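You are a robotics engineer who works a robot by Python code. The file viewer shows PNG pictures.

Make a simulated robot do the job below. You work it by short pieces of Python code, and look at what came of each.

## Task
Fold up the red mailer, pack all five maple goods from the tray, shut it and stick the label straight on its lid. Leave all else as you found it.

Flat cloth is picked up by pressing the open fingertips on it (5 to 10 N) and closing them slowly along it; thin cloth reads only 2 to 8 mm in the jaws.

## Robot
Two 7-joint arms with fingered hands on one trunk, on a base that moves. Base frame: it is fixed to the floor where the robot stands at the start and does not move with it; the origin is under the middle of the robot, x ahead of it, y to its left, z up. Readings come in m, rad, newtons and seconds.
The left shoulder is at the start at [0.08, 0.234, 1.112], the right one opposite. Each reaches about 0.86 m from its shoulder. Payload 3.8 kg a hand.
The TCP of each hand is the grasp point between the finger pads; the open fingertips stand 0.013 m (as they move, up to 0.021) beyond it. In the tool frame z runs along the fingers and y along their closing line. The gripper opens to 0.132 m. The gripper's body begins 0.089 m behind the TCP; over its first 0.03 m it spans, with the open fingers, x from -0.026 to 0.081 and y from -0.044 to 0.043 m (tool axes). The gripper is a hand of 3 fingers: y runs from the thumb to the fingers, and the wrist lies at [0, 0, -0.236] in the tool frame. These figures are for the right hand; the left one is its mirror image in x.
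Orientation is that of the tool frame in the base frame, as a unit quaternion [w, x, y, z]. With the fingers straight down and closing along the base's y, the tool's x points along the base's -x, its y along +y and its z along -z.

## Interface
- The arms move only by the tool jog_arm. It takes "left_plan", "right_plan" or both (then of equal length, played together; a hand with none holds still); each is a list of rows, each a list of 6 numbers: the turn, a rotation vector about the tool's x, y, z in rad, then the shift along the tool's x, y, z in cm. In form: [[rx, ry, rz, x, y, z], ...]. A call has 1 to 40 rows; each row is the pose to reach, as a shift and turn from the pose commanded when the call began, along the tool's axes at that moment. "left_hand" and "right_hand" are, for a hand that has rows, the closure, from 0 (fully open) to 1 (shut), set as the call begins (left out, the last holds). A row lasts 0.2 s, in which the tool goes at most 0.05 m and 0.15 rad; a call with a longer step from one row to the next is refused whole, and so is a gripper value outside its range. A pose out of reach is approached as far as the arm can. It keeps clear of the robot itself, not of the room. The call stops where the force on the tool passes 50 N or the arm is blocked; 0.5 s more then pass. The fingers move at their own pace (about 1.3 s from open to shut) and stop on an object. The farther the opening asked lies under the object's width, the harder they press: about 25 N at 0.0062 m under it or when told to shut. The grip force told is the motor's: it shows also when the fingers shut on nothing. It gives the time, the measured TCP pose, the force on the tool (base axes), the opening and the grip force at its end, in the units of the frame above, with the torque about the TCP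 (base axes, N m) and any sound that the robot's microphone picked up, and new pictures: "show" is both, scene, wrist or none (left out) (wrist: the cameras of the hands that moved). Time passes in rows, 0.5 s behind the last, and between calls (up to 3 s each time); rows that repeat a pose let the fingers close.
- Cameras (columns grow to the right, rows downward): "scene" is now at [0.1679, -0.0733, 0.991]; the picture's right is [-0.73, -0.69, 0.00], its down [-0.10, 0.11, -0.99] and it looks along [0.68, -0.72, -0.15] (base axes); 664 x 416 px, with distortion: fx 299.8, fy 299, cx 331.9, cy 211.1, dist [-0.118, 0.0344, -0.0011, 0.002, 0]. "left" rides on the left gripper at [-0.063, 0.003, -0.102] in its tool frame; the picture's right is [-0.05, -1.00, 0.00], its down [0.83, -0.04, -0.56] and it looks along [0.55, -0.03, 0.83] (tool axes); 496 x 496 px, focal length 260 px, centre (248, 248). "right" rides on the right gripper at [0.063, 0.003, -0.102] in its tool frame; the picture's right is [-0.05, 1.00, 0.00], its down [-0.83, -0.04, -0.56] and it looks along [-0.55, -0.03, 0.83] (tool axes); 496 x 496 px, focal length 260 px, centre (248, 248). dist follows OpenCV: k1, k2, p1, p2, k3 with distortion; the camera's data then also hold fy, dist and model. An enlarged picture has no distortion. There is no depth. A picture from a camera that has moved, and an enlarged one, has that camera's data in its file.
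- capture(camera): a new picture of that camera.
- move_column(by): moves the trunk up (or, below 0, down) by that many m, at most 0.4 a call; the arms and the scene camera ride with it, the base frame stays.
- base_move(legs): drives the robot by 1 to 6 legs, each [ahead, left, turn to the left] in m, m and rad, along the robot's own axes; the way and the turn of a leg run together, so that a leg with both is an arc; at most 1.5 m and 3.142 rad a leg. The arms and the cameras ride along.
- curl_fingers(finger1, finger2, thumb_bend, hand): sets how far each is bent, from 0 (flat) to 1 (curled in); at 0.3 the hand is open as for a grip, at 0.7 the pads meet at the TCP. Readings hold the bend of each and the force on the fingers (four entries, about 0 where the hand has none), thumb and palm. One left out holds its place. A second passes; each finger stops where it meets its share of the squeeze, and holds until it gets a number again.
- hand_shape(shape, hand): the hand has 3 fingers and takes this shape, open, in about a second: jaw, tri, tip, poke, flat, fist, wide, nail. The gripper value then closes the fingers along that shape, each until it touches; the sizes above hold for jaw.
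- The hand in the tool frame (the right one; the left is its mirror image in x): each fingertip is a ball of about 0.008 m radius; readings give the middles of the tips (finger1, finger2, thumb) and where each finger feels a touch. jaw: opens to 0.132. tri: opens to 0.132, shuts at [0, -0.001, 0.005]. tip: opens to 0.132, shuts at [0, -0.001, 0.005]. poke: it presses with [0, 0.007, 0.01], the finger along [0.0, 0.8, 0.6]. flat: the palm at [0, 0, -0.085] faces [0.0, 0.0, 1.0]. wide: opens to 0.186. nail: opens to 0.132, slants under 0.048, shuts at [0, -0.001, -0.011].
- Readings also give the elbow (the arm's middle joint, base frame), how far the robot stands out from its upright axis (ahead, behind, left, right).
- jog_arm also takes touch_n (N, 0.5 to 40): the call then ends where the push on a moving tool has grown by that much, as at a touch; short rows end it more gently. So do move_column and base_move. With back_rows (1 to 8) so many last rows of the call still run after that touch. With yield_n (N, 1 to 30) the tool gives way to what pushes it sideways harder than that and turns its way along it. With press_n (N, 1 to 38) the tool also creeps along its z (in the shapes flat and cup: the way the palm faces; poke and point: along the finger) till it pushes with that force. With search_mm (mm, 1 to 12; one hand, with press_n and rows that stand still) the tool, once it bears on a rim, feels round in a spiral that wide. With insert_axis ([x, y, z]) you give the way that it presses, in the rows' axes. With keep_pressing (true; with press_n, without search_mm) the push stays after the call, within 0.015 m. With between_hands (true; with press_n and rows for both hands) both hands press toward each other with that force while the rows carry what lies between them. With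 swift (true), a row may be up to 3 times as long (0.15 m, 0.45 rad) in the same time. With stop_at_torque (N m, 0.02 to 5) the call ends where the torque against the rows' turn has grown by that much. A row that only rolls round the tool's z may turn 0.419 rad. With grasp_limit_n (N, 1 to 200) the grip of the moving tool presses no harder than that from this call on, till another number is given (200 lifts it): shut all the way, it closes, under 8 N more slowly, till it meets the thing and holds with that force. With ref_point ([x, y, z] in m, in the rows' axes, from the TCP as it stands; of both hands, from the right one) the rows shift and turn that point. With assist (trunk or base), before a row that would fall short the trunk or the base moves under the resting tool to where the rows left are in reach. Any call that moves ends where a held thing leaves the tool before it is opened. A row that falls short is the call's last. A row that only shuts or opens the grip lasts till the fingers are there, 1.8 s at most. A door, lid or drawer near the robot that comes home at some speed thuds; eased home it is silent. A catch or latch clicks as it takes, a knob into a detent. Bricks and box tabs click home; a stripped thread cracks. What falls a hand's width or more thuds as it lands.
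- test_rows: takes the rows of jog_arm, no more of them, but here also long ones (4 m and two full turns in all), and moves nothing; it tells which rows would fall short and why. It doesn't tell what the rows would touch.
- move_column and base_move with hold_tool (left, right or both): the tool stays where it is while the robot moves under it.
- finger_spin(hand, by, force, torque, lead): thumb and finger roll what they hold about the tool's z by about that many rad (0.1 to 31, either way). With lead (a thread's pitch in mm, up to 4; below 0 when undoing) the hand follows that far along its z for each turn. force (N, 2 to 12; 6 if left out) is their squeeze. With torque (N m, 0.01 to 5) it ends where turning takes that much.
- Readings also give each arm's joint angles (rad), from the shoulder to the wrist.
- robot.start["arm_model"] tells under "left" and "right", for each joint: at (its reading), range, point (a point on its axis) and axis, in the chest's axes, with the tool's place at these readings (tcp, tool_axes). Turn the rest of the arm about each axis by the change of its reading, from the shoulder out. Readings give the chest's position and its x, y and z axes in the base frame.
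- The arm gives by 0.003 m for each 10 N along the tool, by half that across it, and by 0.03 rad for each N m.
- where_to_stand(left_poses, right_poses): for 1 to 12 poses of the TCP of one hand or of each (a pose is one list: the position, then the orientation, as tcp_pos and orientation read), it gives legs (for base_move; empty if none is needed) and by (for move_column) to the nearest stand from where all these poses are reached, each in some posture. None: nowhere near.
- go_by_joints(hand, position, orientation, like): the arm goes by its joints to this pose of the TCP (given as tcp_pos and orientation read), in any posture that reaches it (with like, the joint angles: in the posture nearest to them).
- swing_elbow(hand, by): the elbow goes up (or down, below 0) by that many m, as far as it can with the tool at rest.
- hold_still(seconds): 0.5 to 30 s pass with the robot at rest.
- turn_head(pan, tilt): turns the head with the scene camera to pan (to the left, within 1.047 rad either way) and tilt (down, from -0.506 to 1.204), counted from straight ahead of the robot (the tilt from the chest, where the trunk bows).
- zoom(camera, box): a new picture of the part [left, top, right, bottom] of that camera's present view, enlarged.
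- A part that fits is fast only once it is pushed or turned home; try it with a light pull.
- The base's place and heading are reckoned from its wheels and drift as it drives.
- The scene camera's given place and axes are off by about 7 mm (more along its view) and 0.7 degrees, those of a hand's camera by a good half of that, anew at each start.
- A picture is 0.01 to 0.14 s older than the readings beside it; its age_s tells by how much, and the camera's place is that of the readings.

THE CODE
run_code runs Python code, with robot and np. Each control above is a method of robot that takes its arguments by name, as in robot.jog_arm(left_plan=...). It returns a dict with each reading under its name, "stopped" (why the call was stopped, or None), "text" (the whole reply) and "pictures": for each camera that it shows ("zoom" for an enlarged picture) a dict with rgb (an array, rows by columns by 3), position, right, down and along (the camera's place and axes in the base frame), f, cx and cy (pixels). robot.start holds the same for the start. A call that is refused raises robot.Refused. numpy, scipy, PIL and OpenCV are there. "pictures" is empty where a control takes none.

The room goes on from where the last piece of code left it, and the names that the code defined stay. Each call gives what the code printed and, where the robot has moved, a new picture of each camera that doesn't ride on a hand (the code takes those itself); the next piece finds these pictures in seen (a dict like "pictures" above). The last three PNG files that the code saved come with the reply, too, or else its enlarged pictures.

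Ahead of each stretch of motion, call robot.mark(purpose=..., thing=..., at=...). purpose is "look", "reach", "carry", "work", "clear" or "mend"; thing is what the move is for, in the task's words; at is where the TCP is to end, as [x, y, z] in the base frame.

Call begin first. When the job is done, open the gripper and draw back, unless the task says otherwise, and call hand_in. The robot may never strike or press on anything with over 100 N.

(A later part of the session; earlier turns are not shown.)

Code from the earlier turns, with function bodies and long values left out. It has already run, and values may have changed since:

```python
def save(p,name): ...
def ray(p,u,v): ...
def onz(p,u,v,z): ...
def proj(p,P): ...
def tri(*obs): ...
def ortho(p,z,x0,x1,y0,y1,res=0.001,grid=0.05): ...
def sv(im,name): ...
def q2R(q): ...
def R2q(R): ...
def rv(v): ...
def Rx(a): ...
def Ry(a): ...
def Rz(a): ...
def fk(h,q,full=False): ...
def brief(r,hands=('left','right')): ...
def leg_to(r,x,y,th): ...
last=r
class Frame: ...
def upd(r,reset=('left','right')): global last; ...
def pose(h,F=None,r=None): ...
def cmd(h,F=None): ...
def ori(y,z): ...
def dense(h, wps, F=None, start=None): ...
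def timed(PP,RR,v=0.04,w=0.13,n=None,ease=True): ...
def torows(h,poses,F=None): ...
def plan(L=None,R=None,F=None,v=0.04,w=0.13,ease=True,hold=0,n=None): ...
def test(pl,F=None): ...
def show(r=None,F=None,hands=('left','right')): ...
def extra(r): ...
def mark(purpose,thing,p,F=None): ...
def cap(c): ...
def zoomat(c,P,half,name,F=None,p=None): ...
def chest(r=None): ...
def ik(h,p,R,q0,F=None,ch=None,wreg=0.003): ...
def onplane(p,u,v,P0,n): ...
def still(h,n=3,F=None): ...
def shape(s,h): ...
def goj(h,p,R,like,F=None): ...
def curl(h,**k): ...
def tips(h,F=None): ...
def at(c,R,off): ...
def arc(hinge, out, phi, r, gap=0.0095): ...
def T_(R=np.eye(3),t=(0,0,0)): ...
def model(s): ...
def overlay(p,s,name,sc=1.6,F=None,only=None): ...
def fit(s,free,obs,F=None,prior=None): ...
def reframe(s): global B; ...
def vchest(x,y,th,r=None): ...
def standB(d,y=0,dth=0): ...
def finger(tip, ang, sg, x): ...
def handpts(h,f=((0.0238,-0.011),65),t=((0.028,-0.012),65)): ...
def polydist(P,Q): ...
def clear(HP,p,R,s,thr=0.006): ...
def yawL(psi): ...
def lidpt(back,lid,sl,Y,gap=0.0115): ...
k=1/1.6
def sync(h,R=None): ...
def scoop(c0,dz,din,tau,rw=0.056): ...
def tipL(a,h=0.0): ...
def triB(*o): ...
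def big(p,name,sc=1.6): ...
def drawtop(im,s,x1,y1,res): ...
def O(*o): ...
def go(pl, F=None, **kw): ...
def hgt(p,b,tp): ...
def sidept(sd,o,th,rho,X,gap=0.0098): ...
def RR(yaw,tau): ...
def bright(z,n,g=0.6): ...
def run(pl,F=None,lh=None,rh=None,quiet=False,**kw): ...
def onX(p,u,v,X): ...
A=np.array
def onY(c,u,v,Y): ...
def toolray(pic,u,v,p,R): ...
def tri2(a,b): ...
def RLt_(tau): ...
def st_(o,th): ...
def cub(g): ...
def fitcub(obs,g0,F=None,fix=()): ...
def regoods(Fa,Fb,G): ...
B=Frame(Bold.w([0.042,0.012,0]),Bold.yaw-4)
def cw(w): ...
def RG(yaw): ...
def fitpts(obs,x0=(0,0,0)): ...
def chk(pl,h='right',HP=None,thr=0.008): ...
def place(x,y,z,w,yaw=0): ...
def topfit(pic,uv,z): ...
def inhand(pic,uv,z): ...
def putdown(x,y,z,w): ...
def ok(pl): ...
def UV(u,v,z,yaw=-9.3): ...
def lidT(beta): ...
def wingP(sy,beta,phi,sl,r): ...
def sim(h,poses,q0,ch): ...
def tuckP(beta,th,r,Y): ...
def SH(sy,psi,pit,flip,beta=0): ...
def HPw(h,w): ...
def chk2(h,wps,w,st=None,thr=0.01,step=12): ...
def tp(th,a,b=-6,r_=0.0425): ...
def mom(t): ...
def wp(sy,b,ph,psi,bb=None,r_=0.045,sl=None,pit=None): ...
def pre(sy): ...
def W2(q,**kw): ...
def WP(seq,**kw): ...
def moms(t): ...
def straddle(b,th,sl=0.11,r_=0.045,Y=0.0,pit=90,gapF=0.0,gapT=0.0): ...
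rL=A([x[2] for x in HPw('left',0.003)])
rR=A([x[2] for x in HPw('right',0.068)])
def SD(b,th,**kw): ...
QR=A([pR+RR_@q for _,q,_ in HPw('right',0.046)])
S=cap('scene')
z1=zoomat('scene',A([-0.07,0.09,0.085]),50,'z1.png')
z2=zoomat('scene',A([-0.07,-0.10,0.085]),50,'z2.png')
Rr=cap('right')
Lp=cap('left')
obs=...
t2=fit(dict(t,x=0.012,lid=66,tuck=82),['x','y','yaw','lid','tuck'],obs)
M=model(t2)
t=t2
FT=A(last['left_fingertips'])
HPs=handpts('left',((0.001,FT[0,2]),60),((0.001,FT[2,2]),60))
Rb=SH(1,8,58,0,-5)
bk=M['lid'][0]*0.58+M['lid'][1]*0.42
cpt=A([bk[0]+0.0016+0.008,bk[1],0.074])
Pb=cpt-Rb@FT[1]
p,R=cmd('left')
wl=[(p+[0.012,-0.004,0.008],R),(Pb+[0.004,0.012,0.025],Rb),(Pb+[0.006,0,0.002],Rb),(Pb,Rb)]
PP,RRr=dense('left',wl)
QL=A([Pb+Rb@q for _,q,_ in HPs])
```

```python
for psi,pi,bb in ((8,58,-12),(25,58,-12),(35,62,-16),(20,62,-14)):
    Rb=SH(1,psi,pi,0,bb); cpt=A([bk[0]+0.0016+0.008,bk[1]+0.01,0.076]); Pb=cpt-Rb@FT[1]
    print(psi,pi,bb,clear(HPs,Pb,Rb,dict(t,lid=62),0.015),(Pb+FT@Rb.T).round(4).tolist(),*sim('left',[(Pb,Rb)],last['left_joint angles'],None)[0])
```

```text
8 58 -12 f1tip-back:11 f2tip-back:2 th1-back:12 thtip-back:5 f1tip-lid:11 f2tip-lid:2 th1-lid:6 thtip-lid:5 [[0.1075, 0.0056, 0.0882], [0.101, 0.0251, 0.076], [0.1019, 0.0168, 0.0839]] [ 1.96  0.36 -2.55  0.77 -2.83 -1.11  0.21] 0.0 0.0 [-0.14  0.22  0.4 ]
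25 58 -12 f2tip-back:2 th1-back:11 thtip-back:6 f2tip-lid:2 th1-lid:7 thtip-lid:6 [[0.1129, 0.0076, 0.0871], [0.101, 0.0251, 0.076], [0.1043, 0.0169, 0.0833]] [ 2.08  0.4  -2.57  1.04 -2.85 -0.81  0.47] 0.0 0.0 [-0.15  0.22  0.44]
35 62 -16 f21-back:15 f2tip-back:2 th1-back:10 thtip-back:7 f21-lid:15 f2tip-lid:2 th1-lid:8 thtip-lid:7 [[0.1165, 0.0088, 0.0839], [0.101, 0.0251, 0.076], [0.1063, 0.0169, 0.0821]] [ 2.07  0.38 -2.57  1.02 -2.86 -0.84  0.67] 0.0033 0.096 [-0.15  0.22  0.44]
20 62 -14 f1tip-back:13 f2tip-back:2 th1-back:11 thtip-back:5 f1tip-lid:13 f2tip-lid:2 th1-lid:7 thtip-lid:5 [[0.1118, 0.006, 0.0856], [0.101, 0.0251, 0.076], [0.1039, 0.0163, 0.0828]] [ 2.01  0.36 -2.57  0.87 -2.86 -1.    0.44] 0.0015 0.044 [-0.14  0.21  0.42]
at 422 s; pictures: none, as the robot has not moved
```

```python
Rb=SH(1,18,57,0,-12); cpt=A([bk[0]+0.0016+0.0075,bk[1]+0.01,0.076]); Pb=cpt-Rb@FT[1]
wl=[(p+[0.012,-0.004,0.008],R),(Pb+[0.004,0.010,0.025],Rb),(Pb+[0.006,0,0.002],Rb),(Pb,Rb)]
mark('mend','red mailer',Pb)
r=run(ok(plan(L=wl,v=0.015)))
show(hands=('right',)); print(tips('left')[0])
Lp=cap('left'); overlay(Lp,t,'l.png',only=['lid','back'])
```

```text
7 rows: every row is in reach
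left fingertips at the last pose, as now bent (base frame): [[0.657, -0.59, 0.949], [0.646, -0.572, 0.937], [0.649, -0.581, 0.946]]
t 424.3 stopped: None sound: None
  left p [0.1027 0.018  0.0862] z [-0.02 -0.52 -0.85] y [ 0.93  0.3  -0.2 ] F [ 0.4 -0.6  0.7] w 0.0 gf 24.8 ff [0.0, 0.0, 0.0, 0.0, 0.1, 0.0] j [ 2.04  0.39 -2.57  0.97 -2.8  -0.92  0.32]
   > right_touch: [-, -, [-0.0003, -0.0281, 0.0116]]
   > left joints allow a turn about the tool's z of: [3.316, -2.618]
t 424.3 stopped: None sound: None
  right p [-0.052  -0.0072  0.126 ] z [ 0.5   0.   -0.87] y [ 0.87 -0.01  0.5 ] F [-0.9 -0.6  0.8] w 0.0461 gf 0.1 ff [0.0, 0.0, 0.0, 0.1, 1.5, 0.0] j [ 2.42  0.54 -2.16  2.09 -1.8   0.78 -1.07]
[[0.1091 0.0068 0.088 ]
 [0.0994 0.0256 0.076 ]
 [0.1018 0.0164 0.085 ]]
at 424 s; pictures: scene, l.png
```

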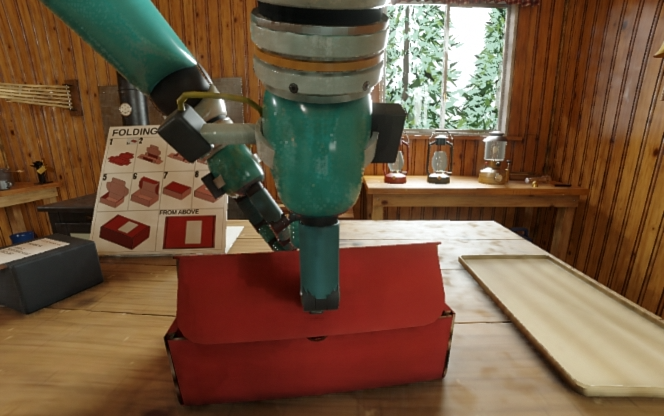

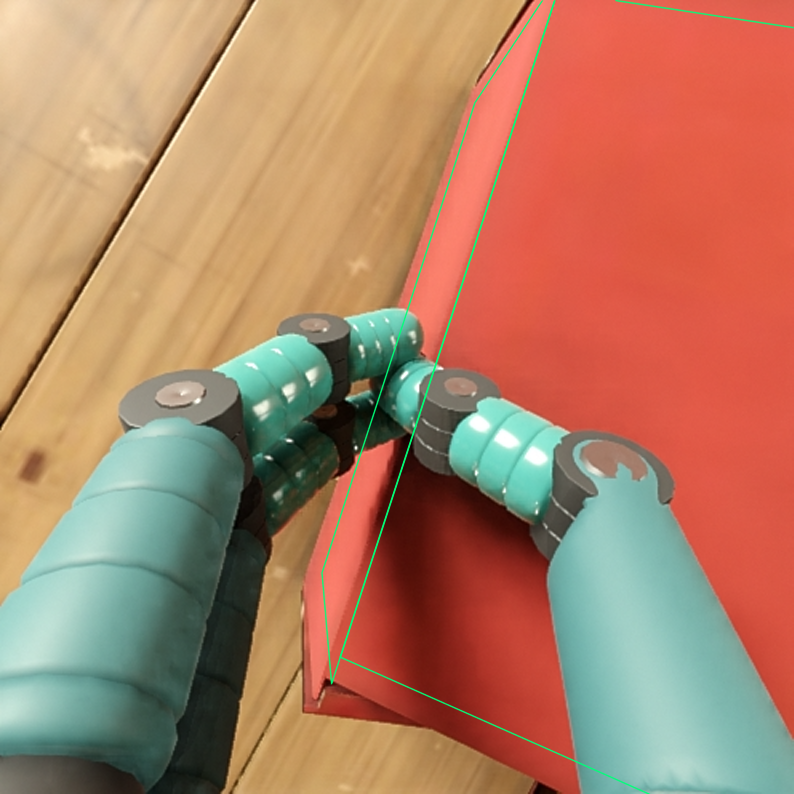

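```python
p,R=cmd('right'); pT0=p.copy()
mark('mend','red mailer tuck flap',p+[0.009,0,0.012])
r=run(ok(plan(R=[(p+[0.006,0,-0.002],R),(p+[0.008,0,0.005],R),(p+[0.009,0,0.012],R)],v=0.005,ease=False)))
show(hands=('left',)); print(tips('right')[0])
S=cap('scene'); overlay(S,t,'o.png',only=['lid','tuck','front'])
z1=zoomat('scene',A([-0.07,0.09,0.085]),50,'z1.png'); z2=zoomat('scene',A([-0.07,-0.10,0.085]),50,'z2.png')
```

```text
5 rows: every row is in reach
right fingertips at the last pose, as now bent (base frame): [[0.534, -0.601, 1.01], [0.536, -0.625, 1.01], [0.48, -0.617, 0.979]]
t 425.6 stopped: None sound: None
  right p [-0.0435 -0.0076  0.1377] z [ 0.5   0.01 -0.87] y [ 0.87 -0.01  0.5 ] F [-2.1  0.8  0.7] w 0.046 gf 0.2 ff [0.1, 0.0, 0.0, 0.0, 2.4, 0.0] j [ 2.43  0.56 -2.15  2.06 -1.74  0.77 -1.14]
   > right_touch: [-, -, [-0.0004, -0.0289, 0.0106]]
   > right joints allow a turn about the tool's z of: [4.363, -1.92]
t 425.6 stopped: None sound: None
  left p [0.1028 0.0181 0.0857] z [-0.02 -0.52 -0.85] y [ 0.93  0.3  -0.2 ] F [1.1 0.3 1.8] w 0.0 gf 21.5 ff [0.1, 0.0, 0.0, 0.0, 0.0, 0.1] j [ 2.04  0.39 -2.57  0.97 -2.8  -0.92  0.32]
[[-0.0144  0.0051  0.149 ]
 [-0.0142 -0.019   0.149 ]
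 [-0.0705 -0.0068  0.118 ]]
at 426 s; pictures: scene, o.png, z1.png, z2.png
```

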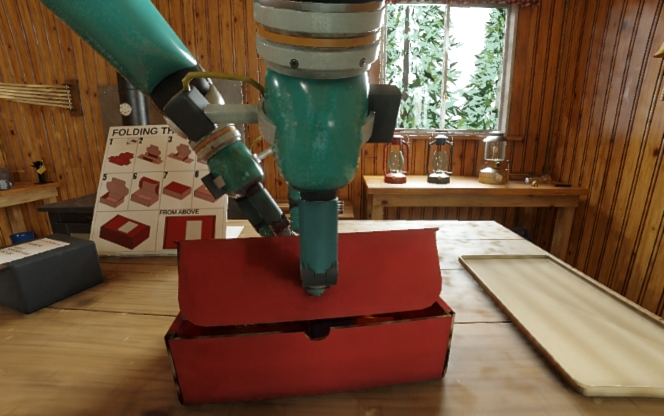

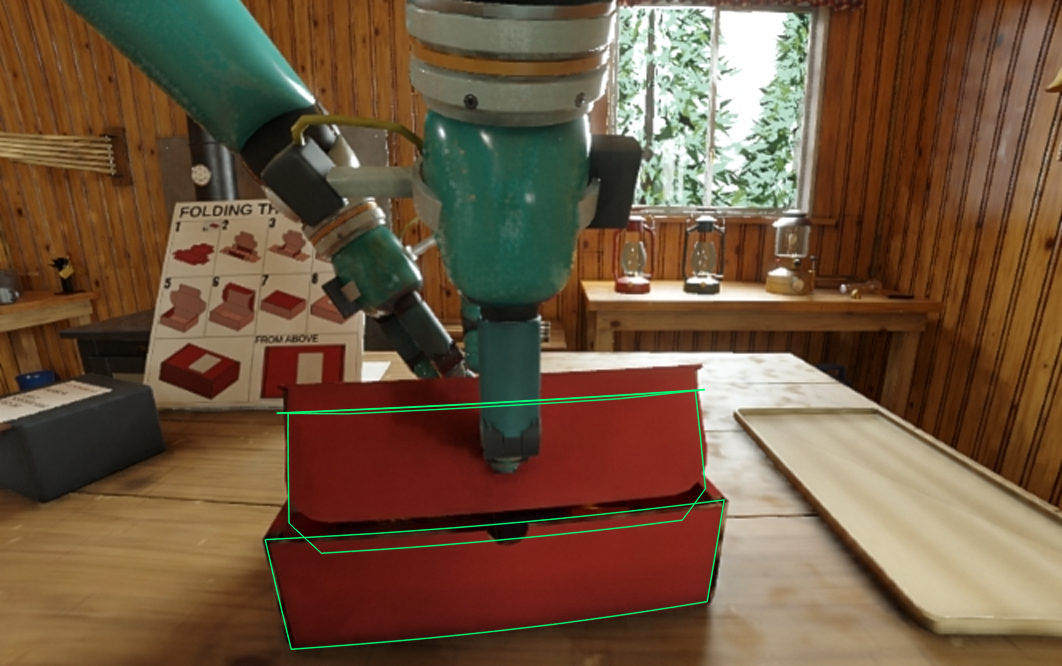

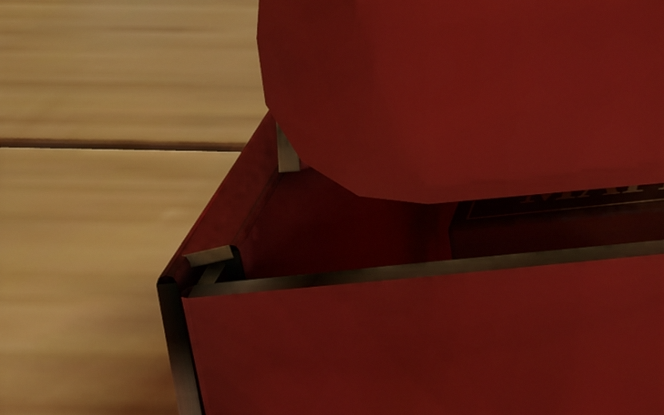

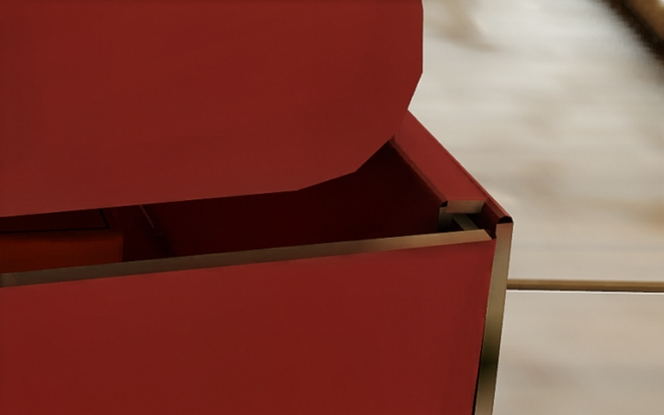

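```python
def fitnow(obs,t,free=('x','y','yaw','lid','tuck')):
    t=fit(t,list(free),obs); M=model(t)
    tip=(M['tuck'][3]+M['tuck'][4])/2; fw=(M['front'][2]+M['front'][3])/2; print('tip',tip.round(4),'wall',fw.round(4),'diff',(tip-fw).round(4)); return t
Rr=cap('right'); big(Rr,'r.png')
obs=[(z1,'front',3,186,293),(z2,'front',2,490,235),(S,'lid',2,701*k,366*k),(S,'lid',3,280*k,386*k),(z1,'tuck',(3,4),600,188),(z2,'tuck',(3,4),100,207)]
t=fitnow(obs,dict(t,lid=61,tuck=95)); overlay(Rr,t,'r.png',only=['lid','tuck','front'])
```

```text
{'x': 0.0116, 'y': -0.0065, 'yaw': 1.8, 'lid': 62.4, 'tuck': 97.3} res mm [2.5 3.  1.1 1.  0.1 0.1]
tip [-0.0687 -0.009   0.0844] wall [-0.0686 -0.009   0.0765] diff [-0.0001 -0.      0.0079]
at 426 s; pictures: r.png
```

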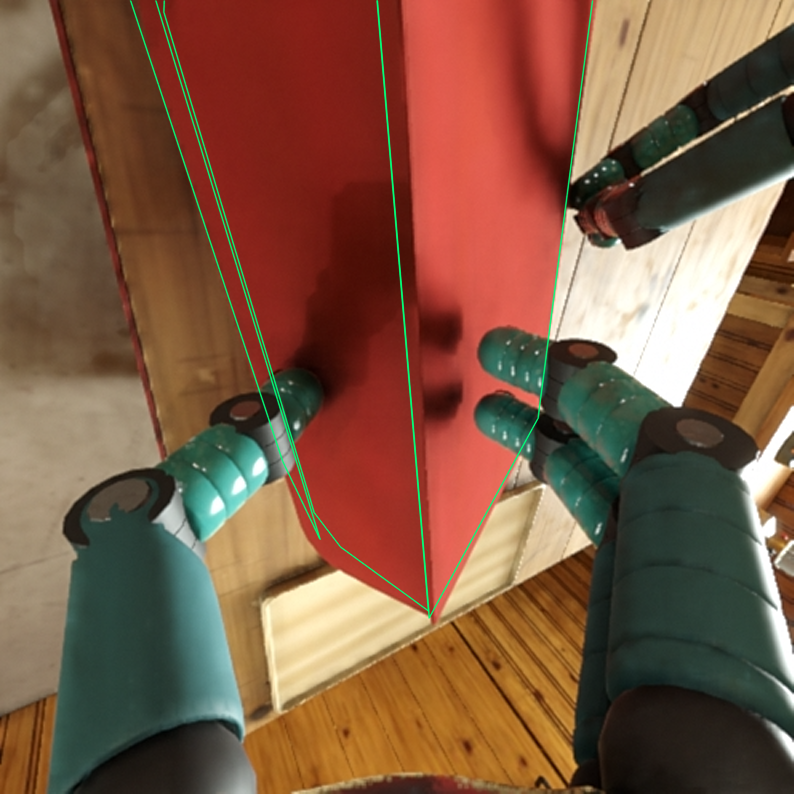

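```python
obs+= [(Rr,'tuck',(3,4),144*k,0),(Rr,'tuck',(3,4),254*k,365*k),(Rr,'lid',(2,3),404*k,100*k),(Rr,'lid',2,436*k,622*k)]
t=fitnow(obs,t); overlay(Rr,t,'r.png',only=['lid','tuck','front'])
```

```text
{'x': 0.0124, 'y': -0.0068, 'yaw': 1.6, 'lid': 62.0, 'tuck': 91.9} res mm [2.8 3.  1.7 1.7 0.4 0.3 0.8 0.6 1.5 2.2]
tip [-0.0737 -0.0092  0.0883] wall [-0.0678 -0.009   0.0765] diff [-0.0059 -0.0002  0.0118]
at 426 s; pictures: r.png
```

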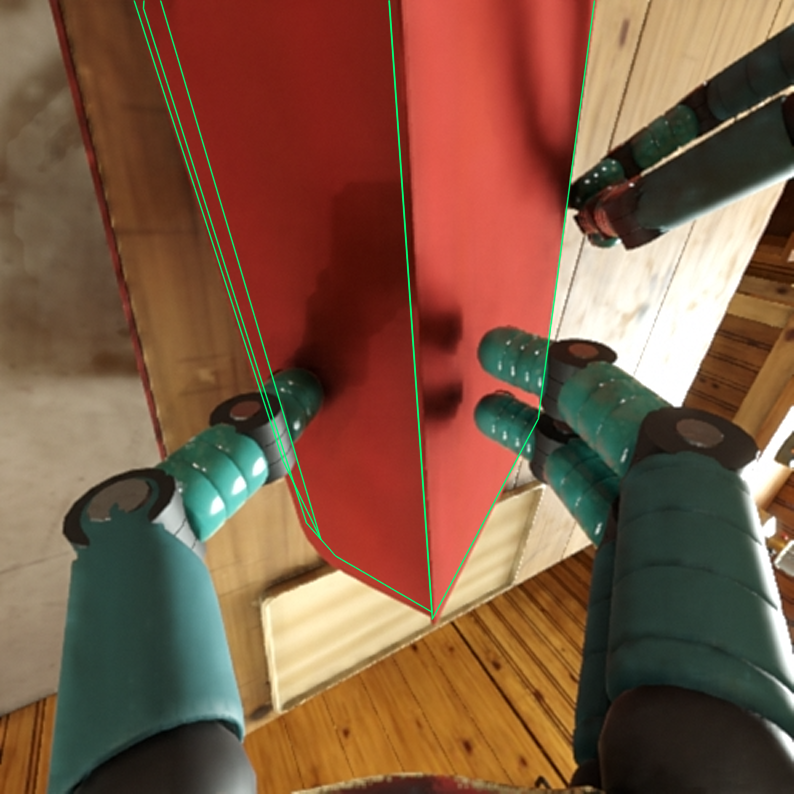

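```python
p,R=cmd('right')
mark('work','red mailer tuck flap',p+[0.008,0,-0.004])
r=run(ok(plan(R=[(p+[0.008,0,-0.004],R)],v=0.005,ease=False)))
show(hands=('left',)); print(tips('right')[0])
S=cap('scene'); overlay(S,t,'o.png',only=['lid','tuck','front'])
z1=zoomat('scene',A([-0.07,0.09,0.085]),50,'z1.png')
Rr=cap('right'); big(Rr,'r.png')
```

```text
2 rows: every row is in reach
right fingertips at the last pose, as now bent (base frame): [[0.542, -0.6, 1.006], [0.544, -0.624, 1.006], [0.487, -0.616, 0.975]]
t 426.5 stopped: None sound: None
  right p [-0.0373 -0.006   0.1324] z [ 0.5   0.   -0.87] y [ 0.87 -0.01  0.5 ] F [-3.4 -0.   0.8] w 0.047 gf 0.0 ff [0.0, 0.0, 0.1, 0.1, 3.9, 0.1] j [ 2.41  0.56 -2.16  2.04 -1.74  0.77 -1.16]
   > right_touch: [-, -, [0.0, -0.0279, 0.0087]]
   > right joints allow a turn about the tool's z of: [4.363, -1.92]
t 426.5 stopped: None sound: None
  left p [0.1028 0.0181 0.0857] z [-0.02 -0.52 -0.85] y [ 0.93  0.3  -0.2 ] F [2.  1.  0.8] w 0.0 gf 22.0 ff [0.0, 0.0, 0.0, 0.0, 0.1, 0.1] j [ 2.04  0.39 -2.57  0.97 -2.8  -0.92  0.32]
[[-0.0064  0.0055  0.145 ]
 [-0.0062 -0.0186  0.145 ]
 [-0.0614 -0.0064  0.114 ]]
at 426 s; pictures: scene, o.png, z1.png, r.png
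```

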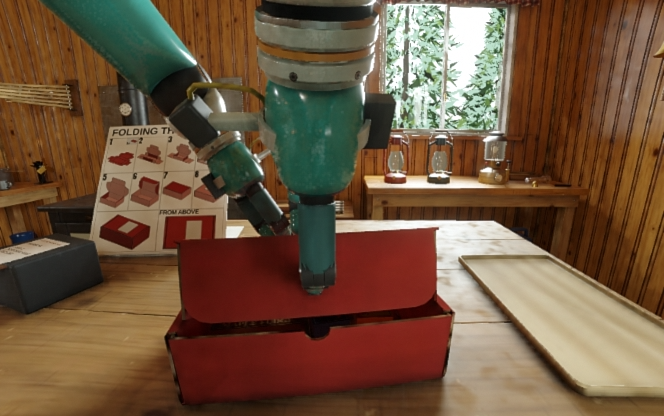

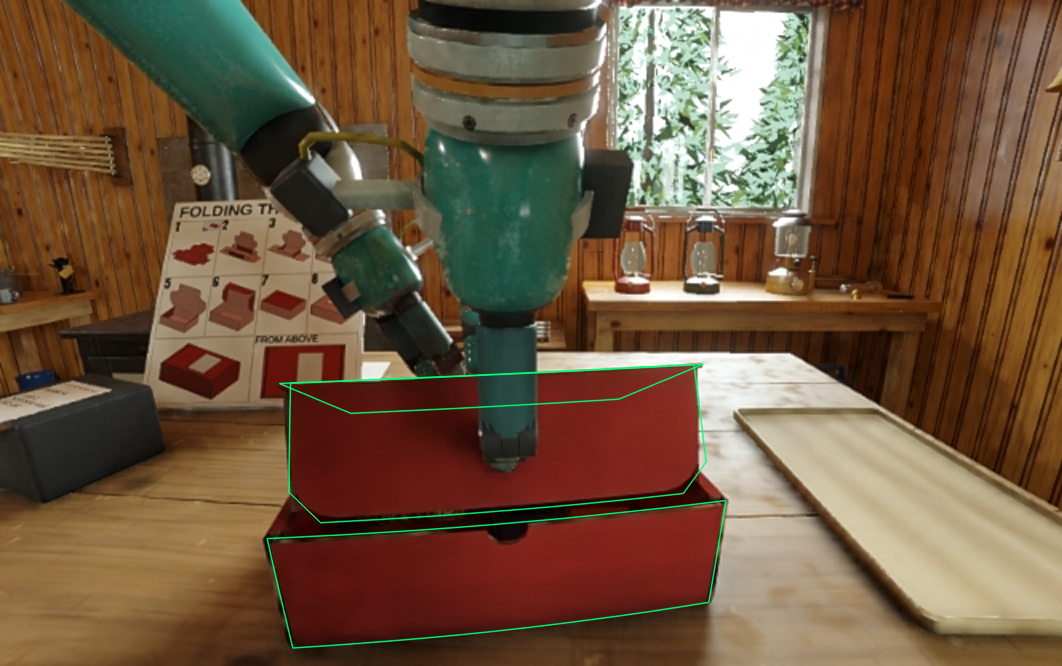

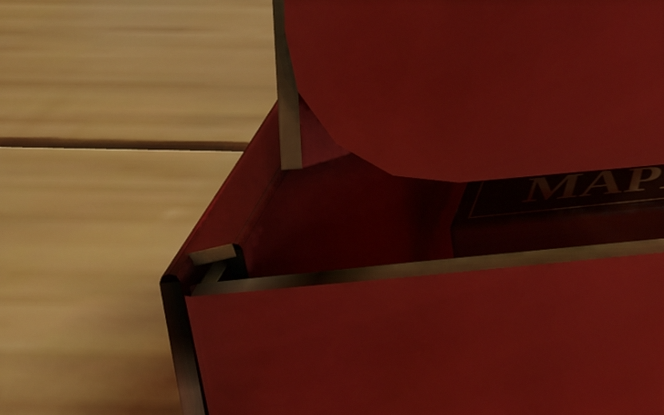

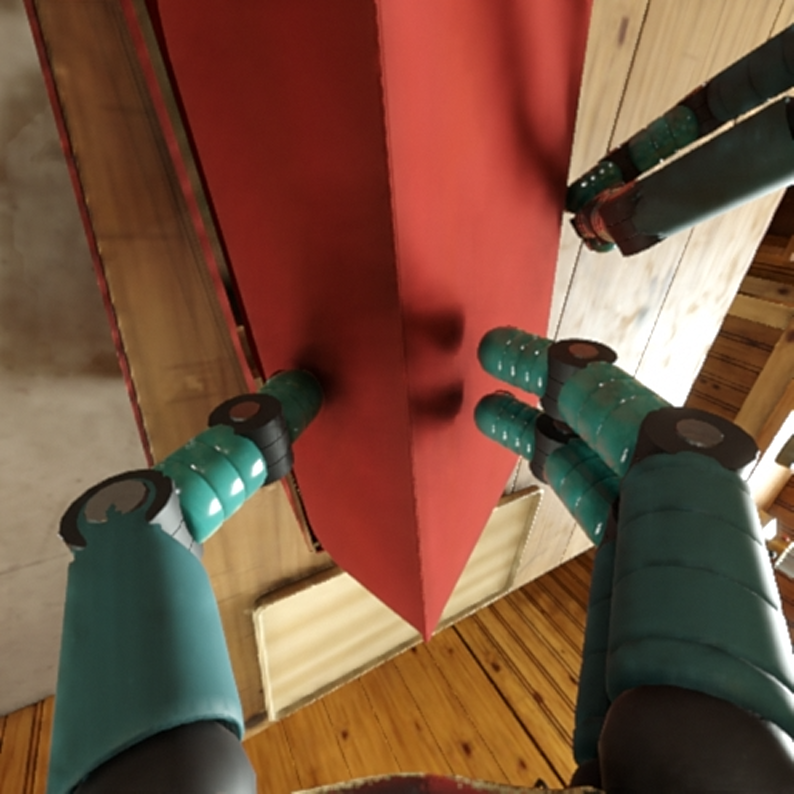

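```python
p,R=cmd('right'); Hh=A([0.092,p[1],0.0755])
def rot(d,dx=0.0): return (Hh+Ry(-d)@(p-Hh)+[dx,0,0],Ry(-d)@R)
mark('work','red mailer lid',rot(8.5)[0])
r=run(ok(plan(R=[rot(4,0.0007),rot(8.5,0.0007)],v=0.006)))
show(hands=('left',)); print(tips('right')[0])
S=cap('scene'); big(S,'o.png')
z1=zoomat('scene',A([-0.07,0.09,0.085]),50,'z1.png')
Rr=cap('right'); big(Rr,'r.png')
```

```text
5 rows: every row is in reach
right fingertips at the last pose, as now bent (base frame): [[0.534, -0.601, 0.991], [0.535, -0.625, 0.991], [0.485, -0.616, 0.952]]
t 428.0 stopped: None sound: None
  right p [-0.0429 -0.0073  0.1152] z [ 0.62  0.   -0.78] y [ 0.78 -0.01  0.62] F [-3.2  0.   1.9] w 0.0461 gf 0.0 ff [0.1, 0.0, 0.0, 0.0, 3.0, 0.0] j [ 2.38  0.48 -2.18  2.14 -2.08  0.88 -0.8 ]
   > right_touch: [-, -, [0.0001, -0.0268, 0.0089]]
   > right joints allow a turn about the tool's z of: [4.712, -2.793]
t 428.0 stopped: None sound: None
  left p [0.1027 0.0183 0.0858] z [-0.02 -0.52 -0.85] y [ 0.93  0.3  -0.21] F [2.  0.7 1.6] w 0.0 gf 18.6 ff [0.1, 0.0, 0.0, 0.1, 0.1, 0.0] j [ 2.04  0.39 -2.57  0.96 -2.8  -0.93  0.32]
[[-0.0144  0.0051  0.13  ]
 [-0.0152 -0.0189  0.13  ]
 [-0.0644 -0.0062  0.091 ]]
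at 430 s; pictures: scene, o.png, z1.png, r.png
```

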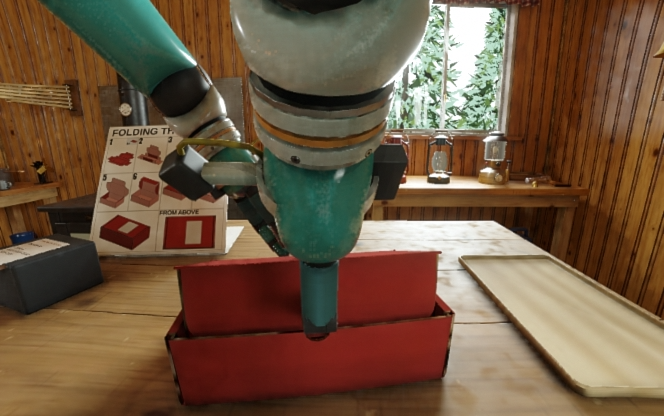

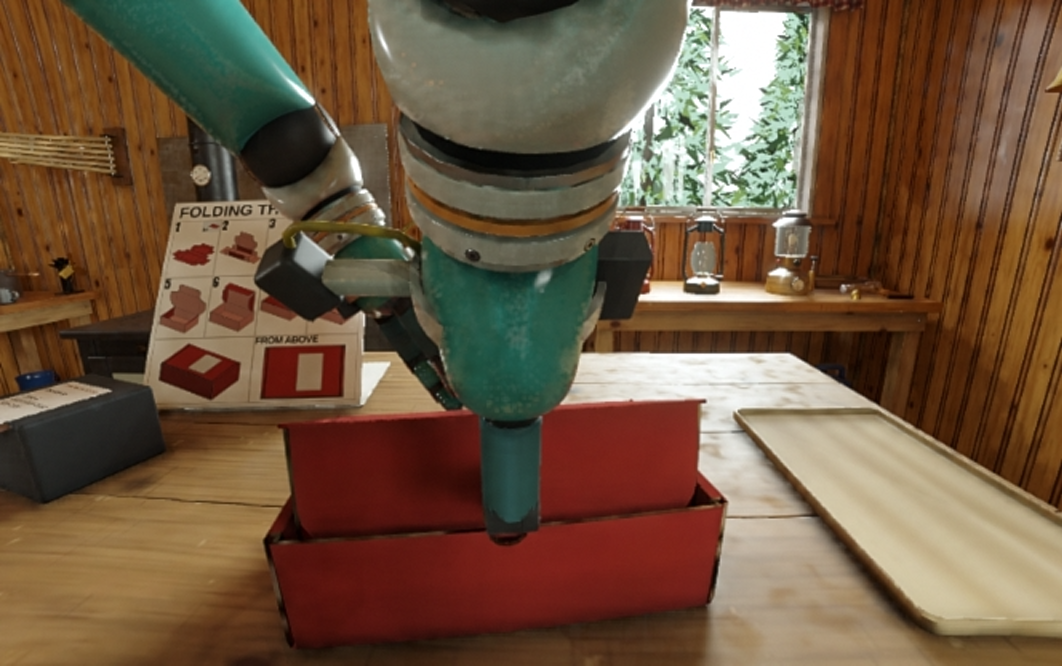

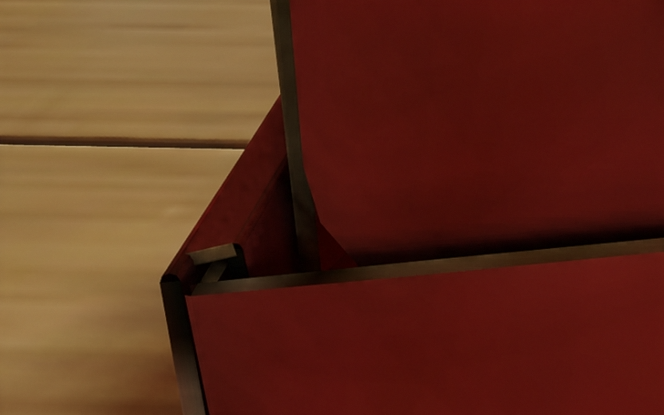

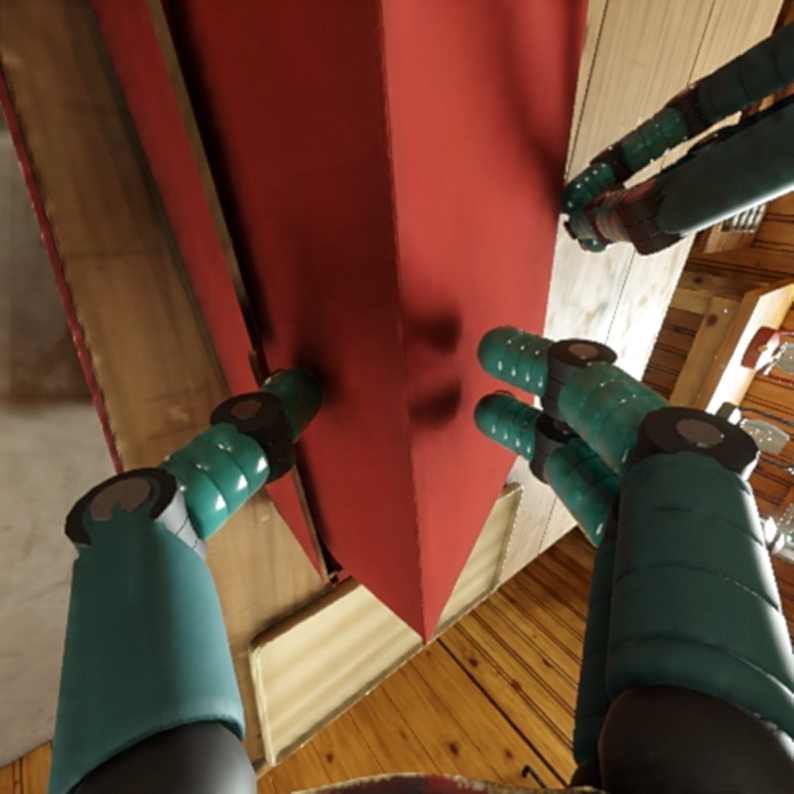

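```python
FR=A(last['right_fingertips']); offF=FR[:2].mean(0)
def lidpress(b,a,sl=0.126,gap=0.0106):
    R=SH(-1,0,90,0,a); R=Rz(1.6)@R; Fp=A([0.092,-0.007,0.0755])+Ry(-b)@A([gap,0,sl]); return (Fp-R@offF,R)
w=[lidpress(70,28),lidpress(74,14),lidpress(81,5),lidpress(87,0)]
for q,b in zip(w,(70,74,81,87)): print(clear(HPw('right',0.046),*q,dict(t,lid=b+0.5,tuck=100),0.008))
mark('work','red mailer lid',lidpress(91,-2)[0])
r=run(ok(plan(R=w,v=0.012,w=0.12)))
r=run(plan(R=[lidpress(94,-2)],v=0.003,ease=False),touch_n=6)
print(tips('right')[0])
S=cap('scene'); big(S,'o.png')
Rr=cap('right'); big(Rr,'r.png')
```

```text
f1tip-lid:3 f2tip-lid:3
f1tip-lid:3 f2tip-lid:3
f1tip-lid:3 f2tip-lid:3
f1tip-lid:3 f2tip-lid:3
7 rows: every row is in reach
right fingertips at the last pose, as now bent (base frame): [[0.515, -0.602, 0.952], [0.517, -0.626, 0.952], [0.452, -0.62, 0.953]]
t 432.1 stopped: None sound: None
  right p [-0.0627 -0.0079  0.0976] z [ 0.    0.01 -1.  ] y [1.   0.03 0.  ] F [ 2.1 -0.5  2. ] w 0.0449 gf 0.1 ff [1.2, 1.5, 0.0, 0.0, 0.0, 0.1] j [ 2.16  0.6  -2.    1.71 -1.04  0.97 -1.96]
   > right_touch: [[0.0092, 0.0302, 0.0149], [-0.0146, 0.0306, 0.0143], -]
   > right joints allow a turn about the tool's z of: [5.585, -1.047]
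t 433.9 stopped: stopped in row 5 (right hand): the force on the tool changed by as much as was asked; the commanded pose now lies on the row's line, as far along as the tool got sound: None
  right p [-0.0638 -0.0086  0.0865] z [-0.03  0.   -1.  ] y [ 1.    0.03 -0.03] F [-0.4  0.8  2.9] w 0.0451 gf 0.0 ff [1.9, 1.2, 0.0, 0.1, 0.0, 0.0] j [ 2.13  0.59 -2.    1.69 -1.04  0.98 -1.97]
   > right_touch: [[0.0094, 0.0311, 0.0157], [-0.0129, 0.0297, 0.0151], -]
   > right joints allow a turn about the tool's z of: [5.585, -1.047]
   > stopped in row 5 (right hand): the force on the tool changed by as much as was asked; the commanded pose now lies on the row's line, as far along as the tool got
sync right [-0.0018  0.0017 -0.0002]
[[-0.0344  0.0056  0.08  ]
 [-0.0342 -0.0185  0.08  ]
 [-0.0976 -0.0077  0.083 ]]
at 435 s; pictures: scene, o.png, r.png
```

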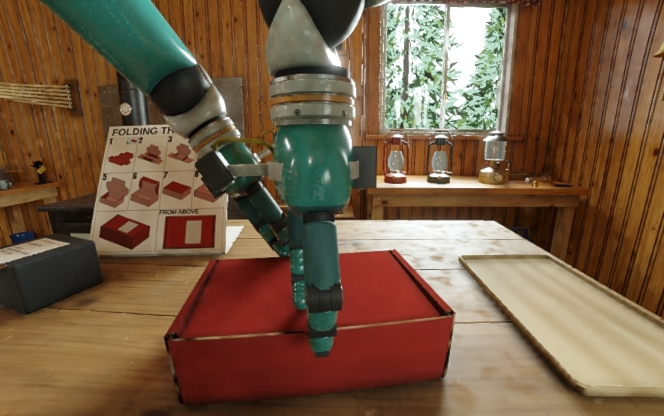

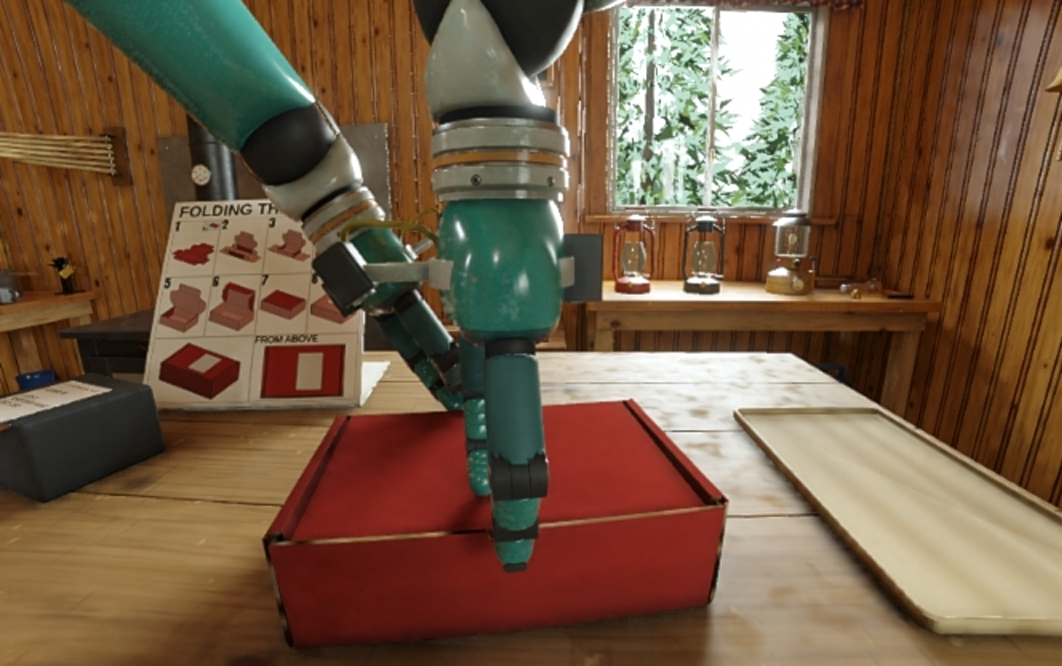

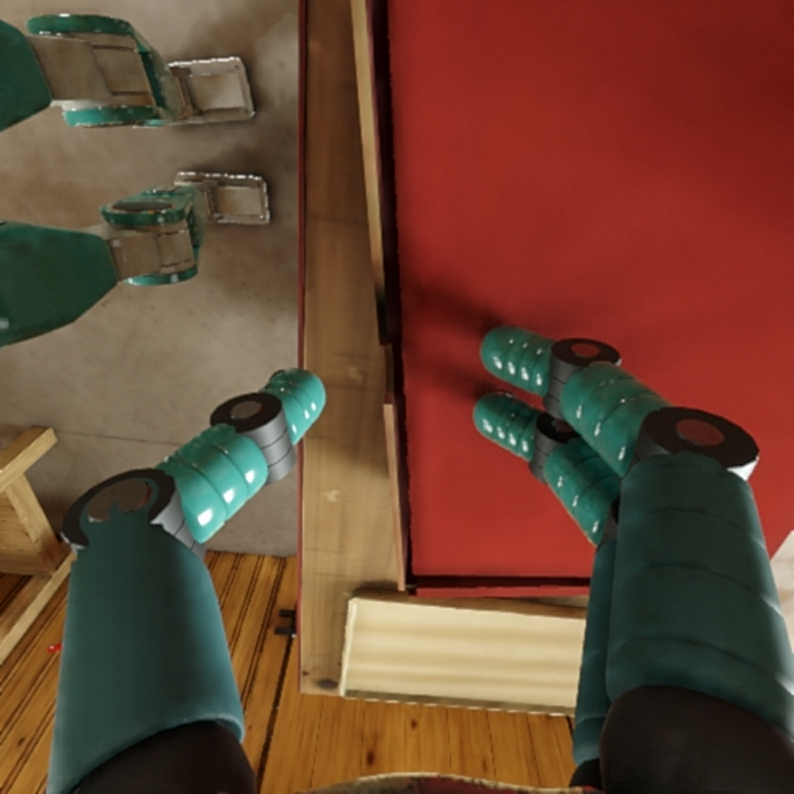

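```python
p,R=cmd('right'); pl_,Rl_=cmd('left')
wR=[(p+[0,0,0.03],R),(A([-0.05,-0.09,0.16]),SH(-1,2,72,0,3)),(A([-0.02,-0.21,0.17]),SH(-1,2,50,0,3))]
wL=[(pl_+[0.003,0.003,0.03],Rl_),(A([0.07,0.10,0.17]),SH(1,20,55,0,0)),(A([0.0,0.22,0.18]),SH(1,30,45,0,8))]
mark('clear','red mailer',wR[-1][0])
r=run(ok(plan(L=wL,R=wR)),lh=cw(0.04))
mark('look','label',wR[-1][0])
r=robot.turn_head(pan=0.42,tilt=0.35); upd(r,())
S=cap('scene'); big(S,'o.png')
Rr=cap('right'); big(Rr,'r.png')
Lp=cap('left'); big(Lp,'l.png')
```

```text
8 rows: left hand would fall short: row 4, 5, 6, 7, 8 (row 4: joint 3, 5 at its end (1 is at the shoulder); short by 0.022 m and 0.035 rad; another posture of the arm reaches the last pose; with assist the robot looks for a place from which the rows are in reach)
left fingertips at the last pose, as now bent (base frame): [[0.54, -0.393, 1.049], [0.533, -0.38, 1.03], [0.533, -0.387, 1.04]]
right fingertips at the last pose, as now bent (base frame): [[0.575, -0.803, 1.035], [0.577, -0.822, 1.02], [0.513, -0.815, 1.025]]
Traceback (most recent call last):
  File "code233", line 5, in <module>
    r=run(ok(plan(L=wL,R=wR)),lh=cw(0.04))
          ~~^^^^^^^^^^^^^^^^^
  File "code168", line 3, in ok
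    if 'every row is in reach' not in r['text']: raise RuntimeError('reach')
                                                 ^^^^^^^^^^^^^^^^^^^^^^^^^^^
RuntimeError: reach
at 436 s; pictures: scene
```

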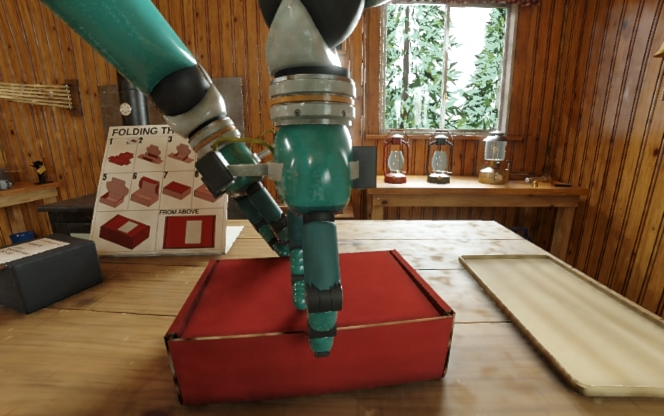

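```python
mark('clear','red mailer',wR[-1][0])
r=run(ok(plan(R=wR)))
mark('look','label',wR[-1][0])
r=robot.turn_head(pan=0.42,tilt=0.35); upd(r,())
S=cap('scene'); big(S,'o.png')
Rr=cap('right'); big(Rr,'r.png')
Zd=zoomat('scene',A([0.12,0.43,0.05]),90,'z1.png')
```

```text
8 rows: every row is in reach
right fingertips at the last pose, as now bent (base frame): [[0.575, -0.803, 1.035], [0.577, -0.821, 1.019], [0.513, -0.815, 1.025]]
t 439.1 stopped: None sound: None
  right p [-0.0197 -0.2104  0.1672] z [ 0.06  0.64 -0.76] y [ 1.   -0.04  0.05] F [-0.  -0.3 -0.5] w 0.0459 gf 0.1 ff [0.0, 0.0, 0.0, 0.0, 0.0, 0.0] j [ 1.74  1.45 -1.72  1.71 -0.62  0.96 -2.9 ]
   > right joints allow a turn about the tool's z of: [6.283, -0.175]
at 443 s; pictures: scene, o.png, r.png, z1.png
```

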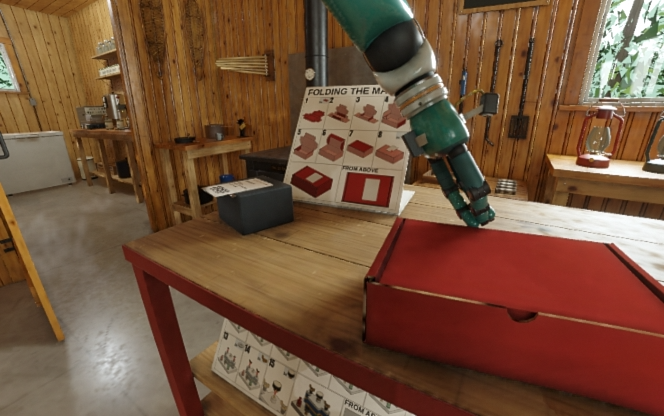

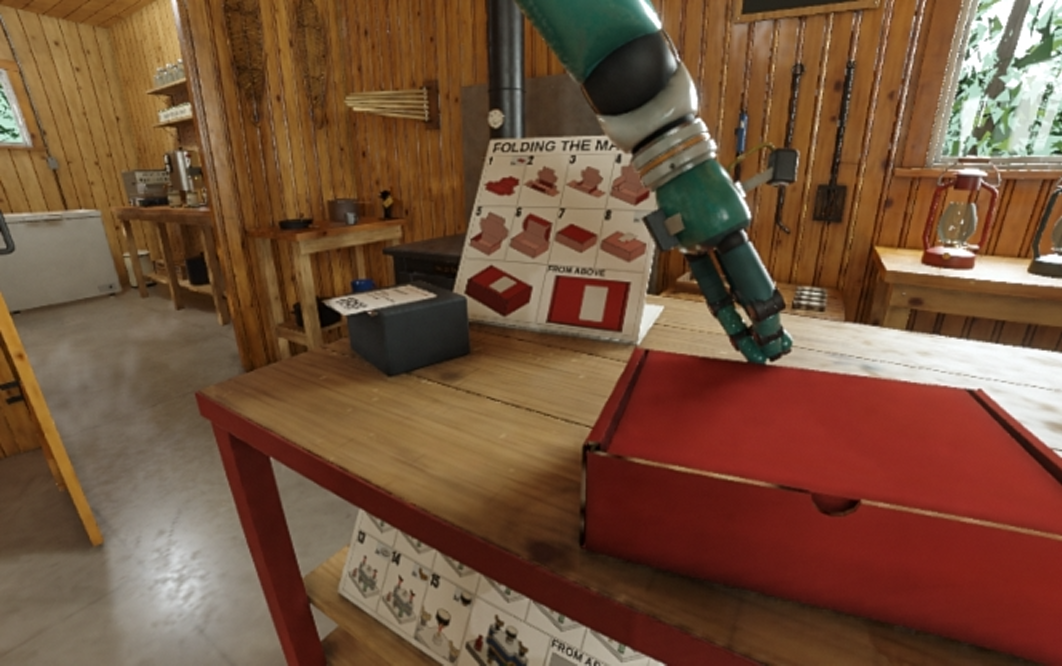

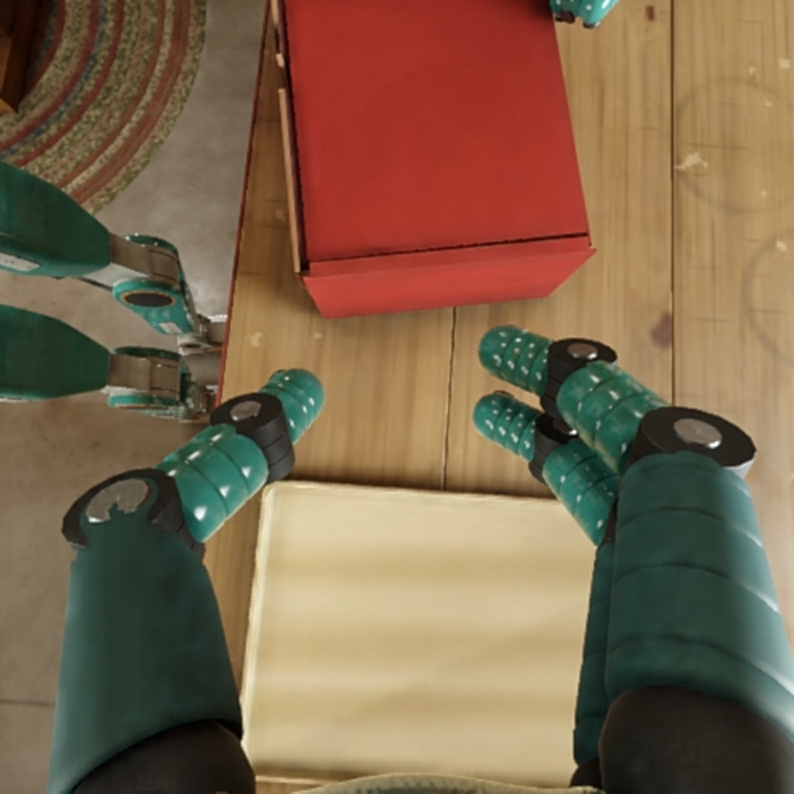

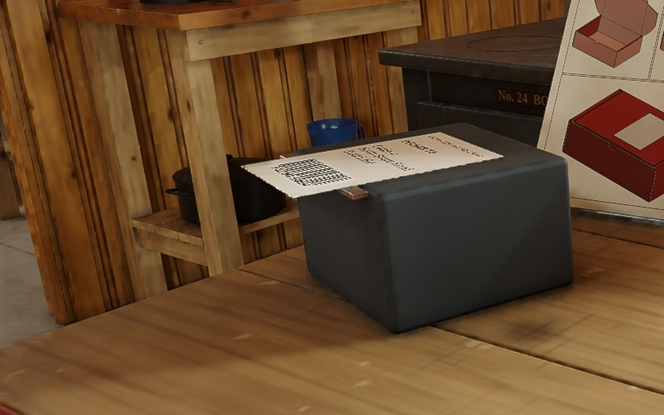

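```python
Zc=B.cam(Zd)
Db=A([onz(Zc,u,v,0.0) for u,v in [(307,273),(396,334),(573,283)]]); print(Db.round(4))
for z in (0.06,0.067,0.074):
    C=A([onz(Zc,u,v,z) for u,v in [(241,166),(294,197),(503,156),(440,133)]])
    print(z,C[:,:2].round(4).tolist(),[round(float(np.linalg.norm(C[i]-C[(i+1)%4])),4) for i in range(4)],[round(float(np.degrees(np.arctan2(*(C[(i+1)%4]-C[i])[1::-1]))),1) for i in range(4)])
print(np.degrees(np.arctan2(*(Db[2]-Db[1])[1::-1])),np.degrees(np.arctan2(*(Db[0]-Db[1])[1::-1])))
Z2=zoomat('scene',A([0.12,0.43,0.065]),50,'z1.png')
Z3=zoomat('scene',A([0.31,0.20,0.06]),50,'z2.png')
```

```text
[[ 0.1373  0.4804 -0.    ]
 [ 0.0896  0.3801  0.    ]
 [ 0.1828  0.3328 -0.    ]]
0.06 [[0.1352, 0.5158], [0.1011, 0.4454], [0.2105, 0.392], [0.2427, 0.4599]] [0.0782, 0.1218, 0.0751, 0.1212] [-115.9, -26.0, 64.6, 152.5]
0.067 [[0.1165, 0.4953], [0.0839, 0.4281], [0.1885, 0.3771], [0.2192, 0.4419]] [0.0747, 0.1164, 0.0717, 0.1158] [-115.9, -26.0, 64.6, 152.5]
0.074 [[0.0978, 0.4748], [0.0667, 0.4107], [0.1664, 0.3621], [0.1958, 0.4239]] [0.0712, 0.111, 0.0684, 0.1104] [-115.9, -26.0, 64.6, 152.5]
-26.942378222379638 64.56701220698277
at 445 s; pictures: z1.png, z2.png
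```

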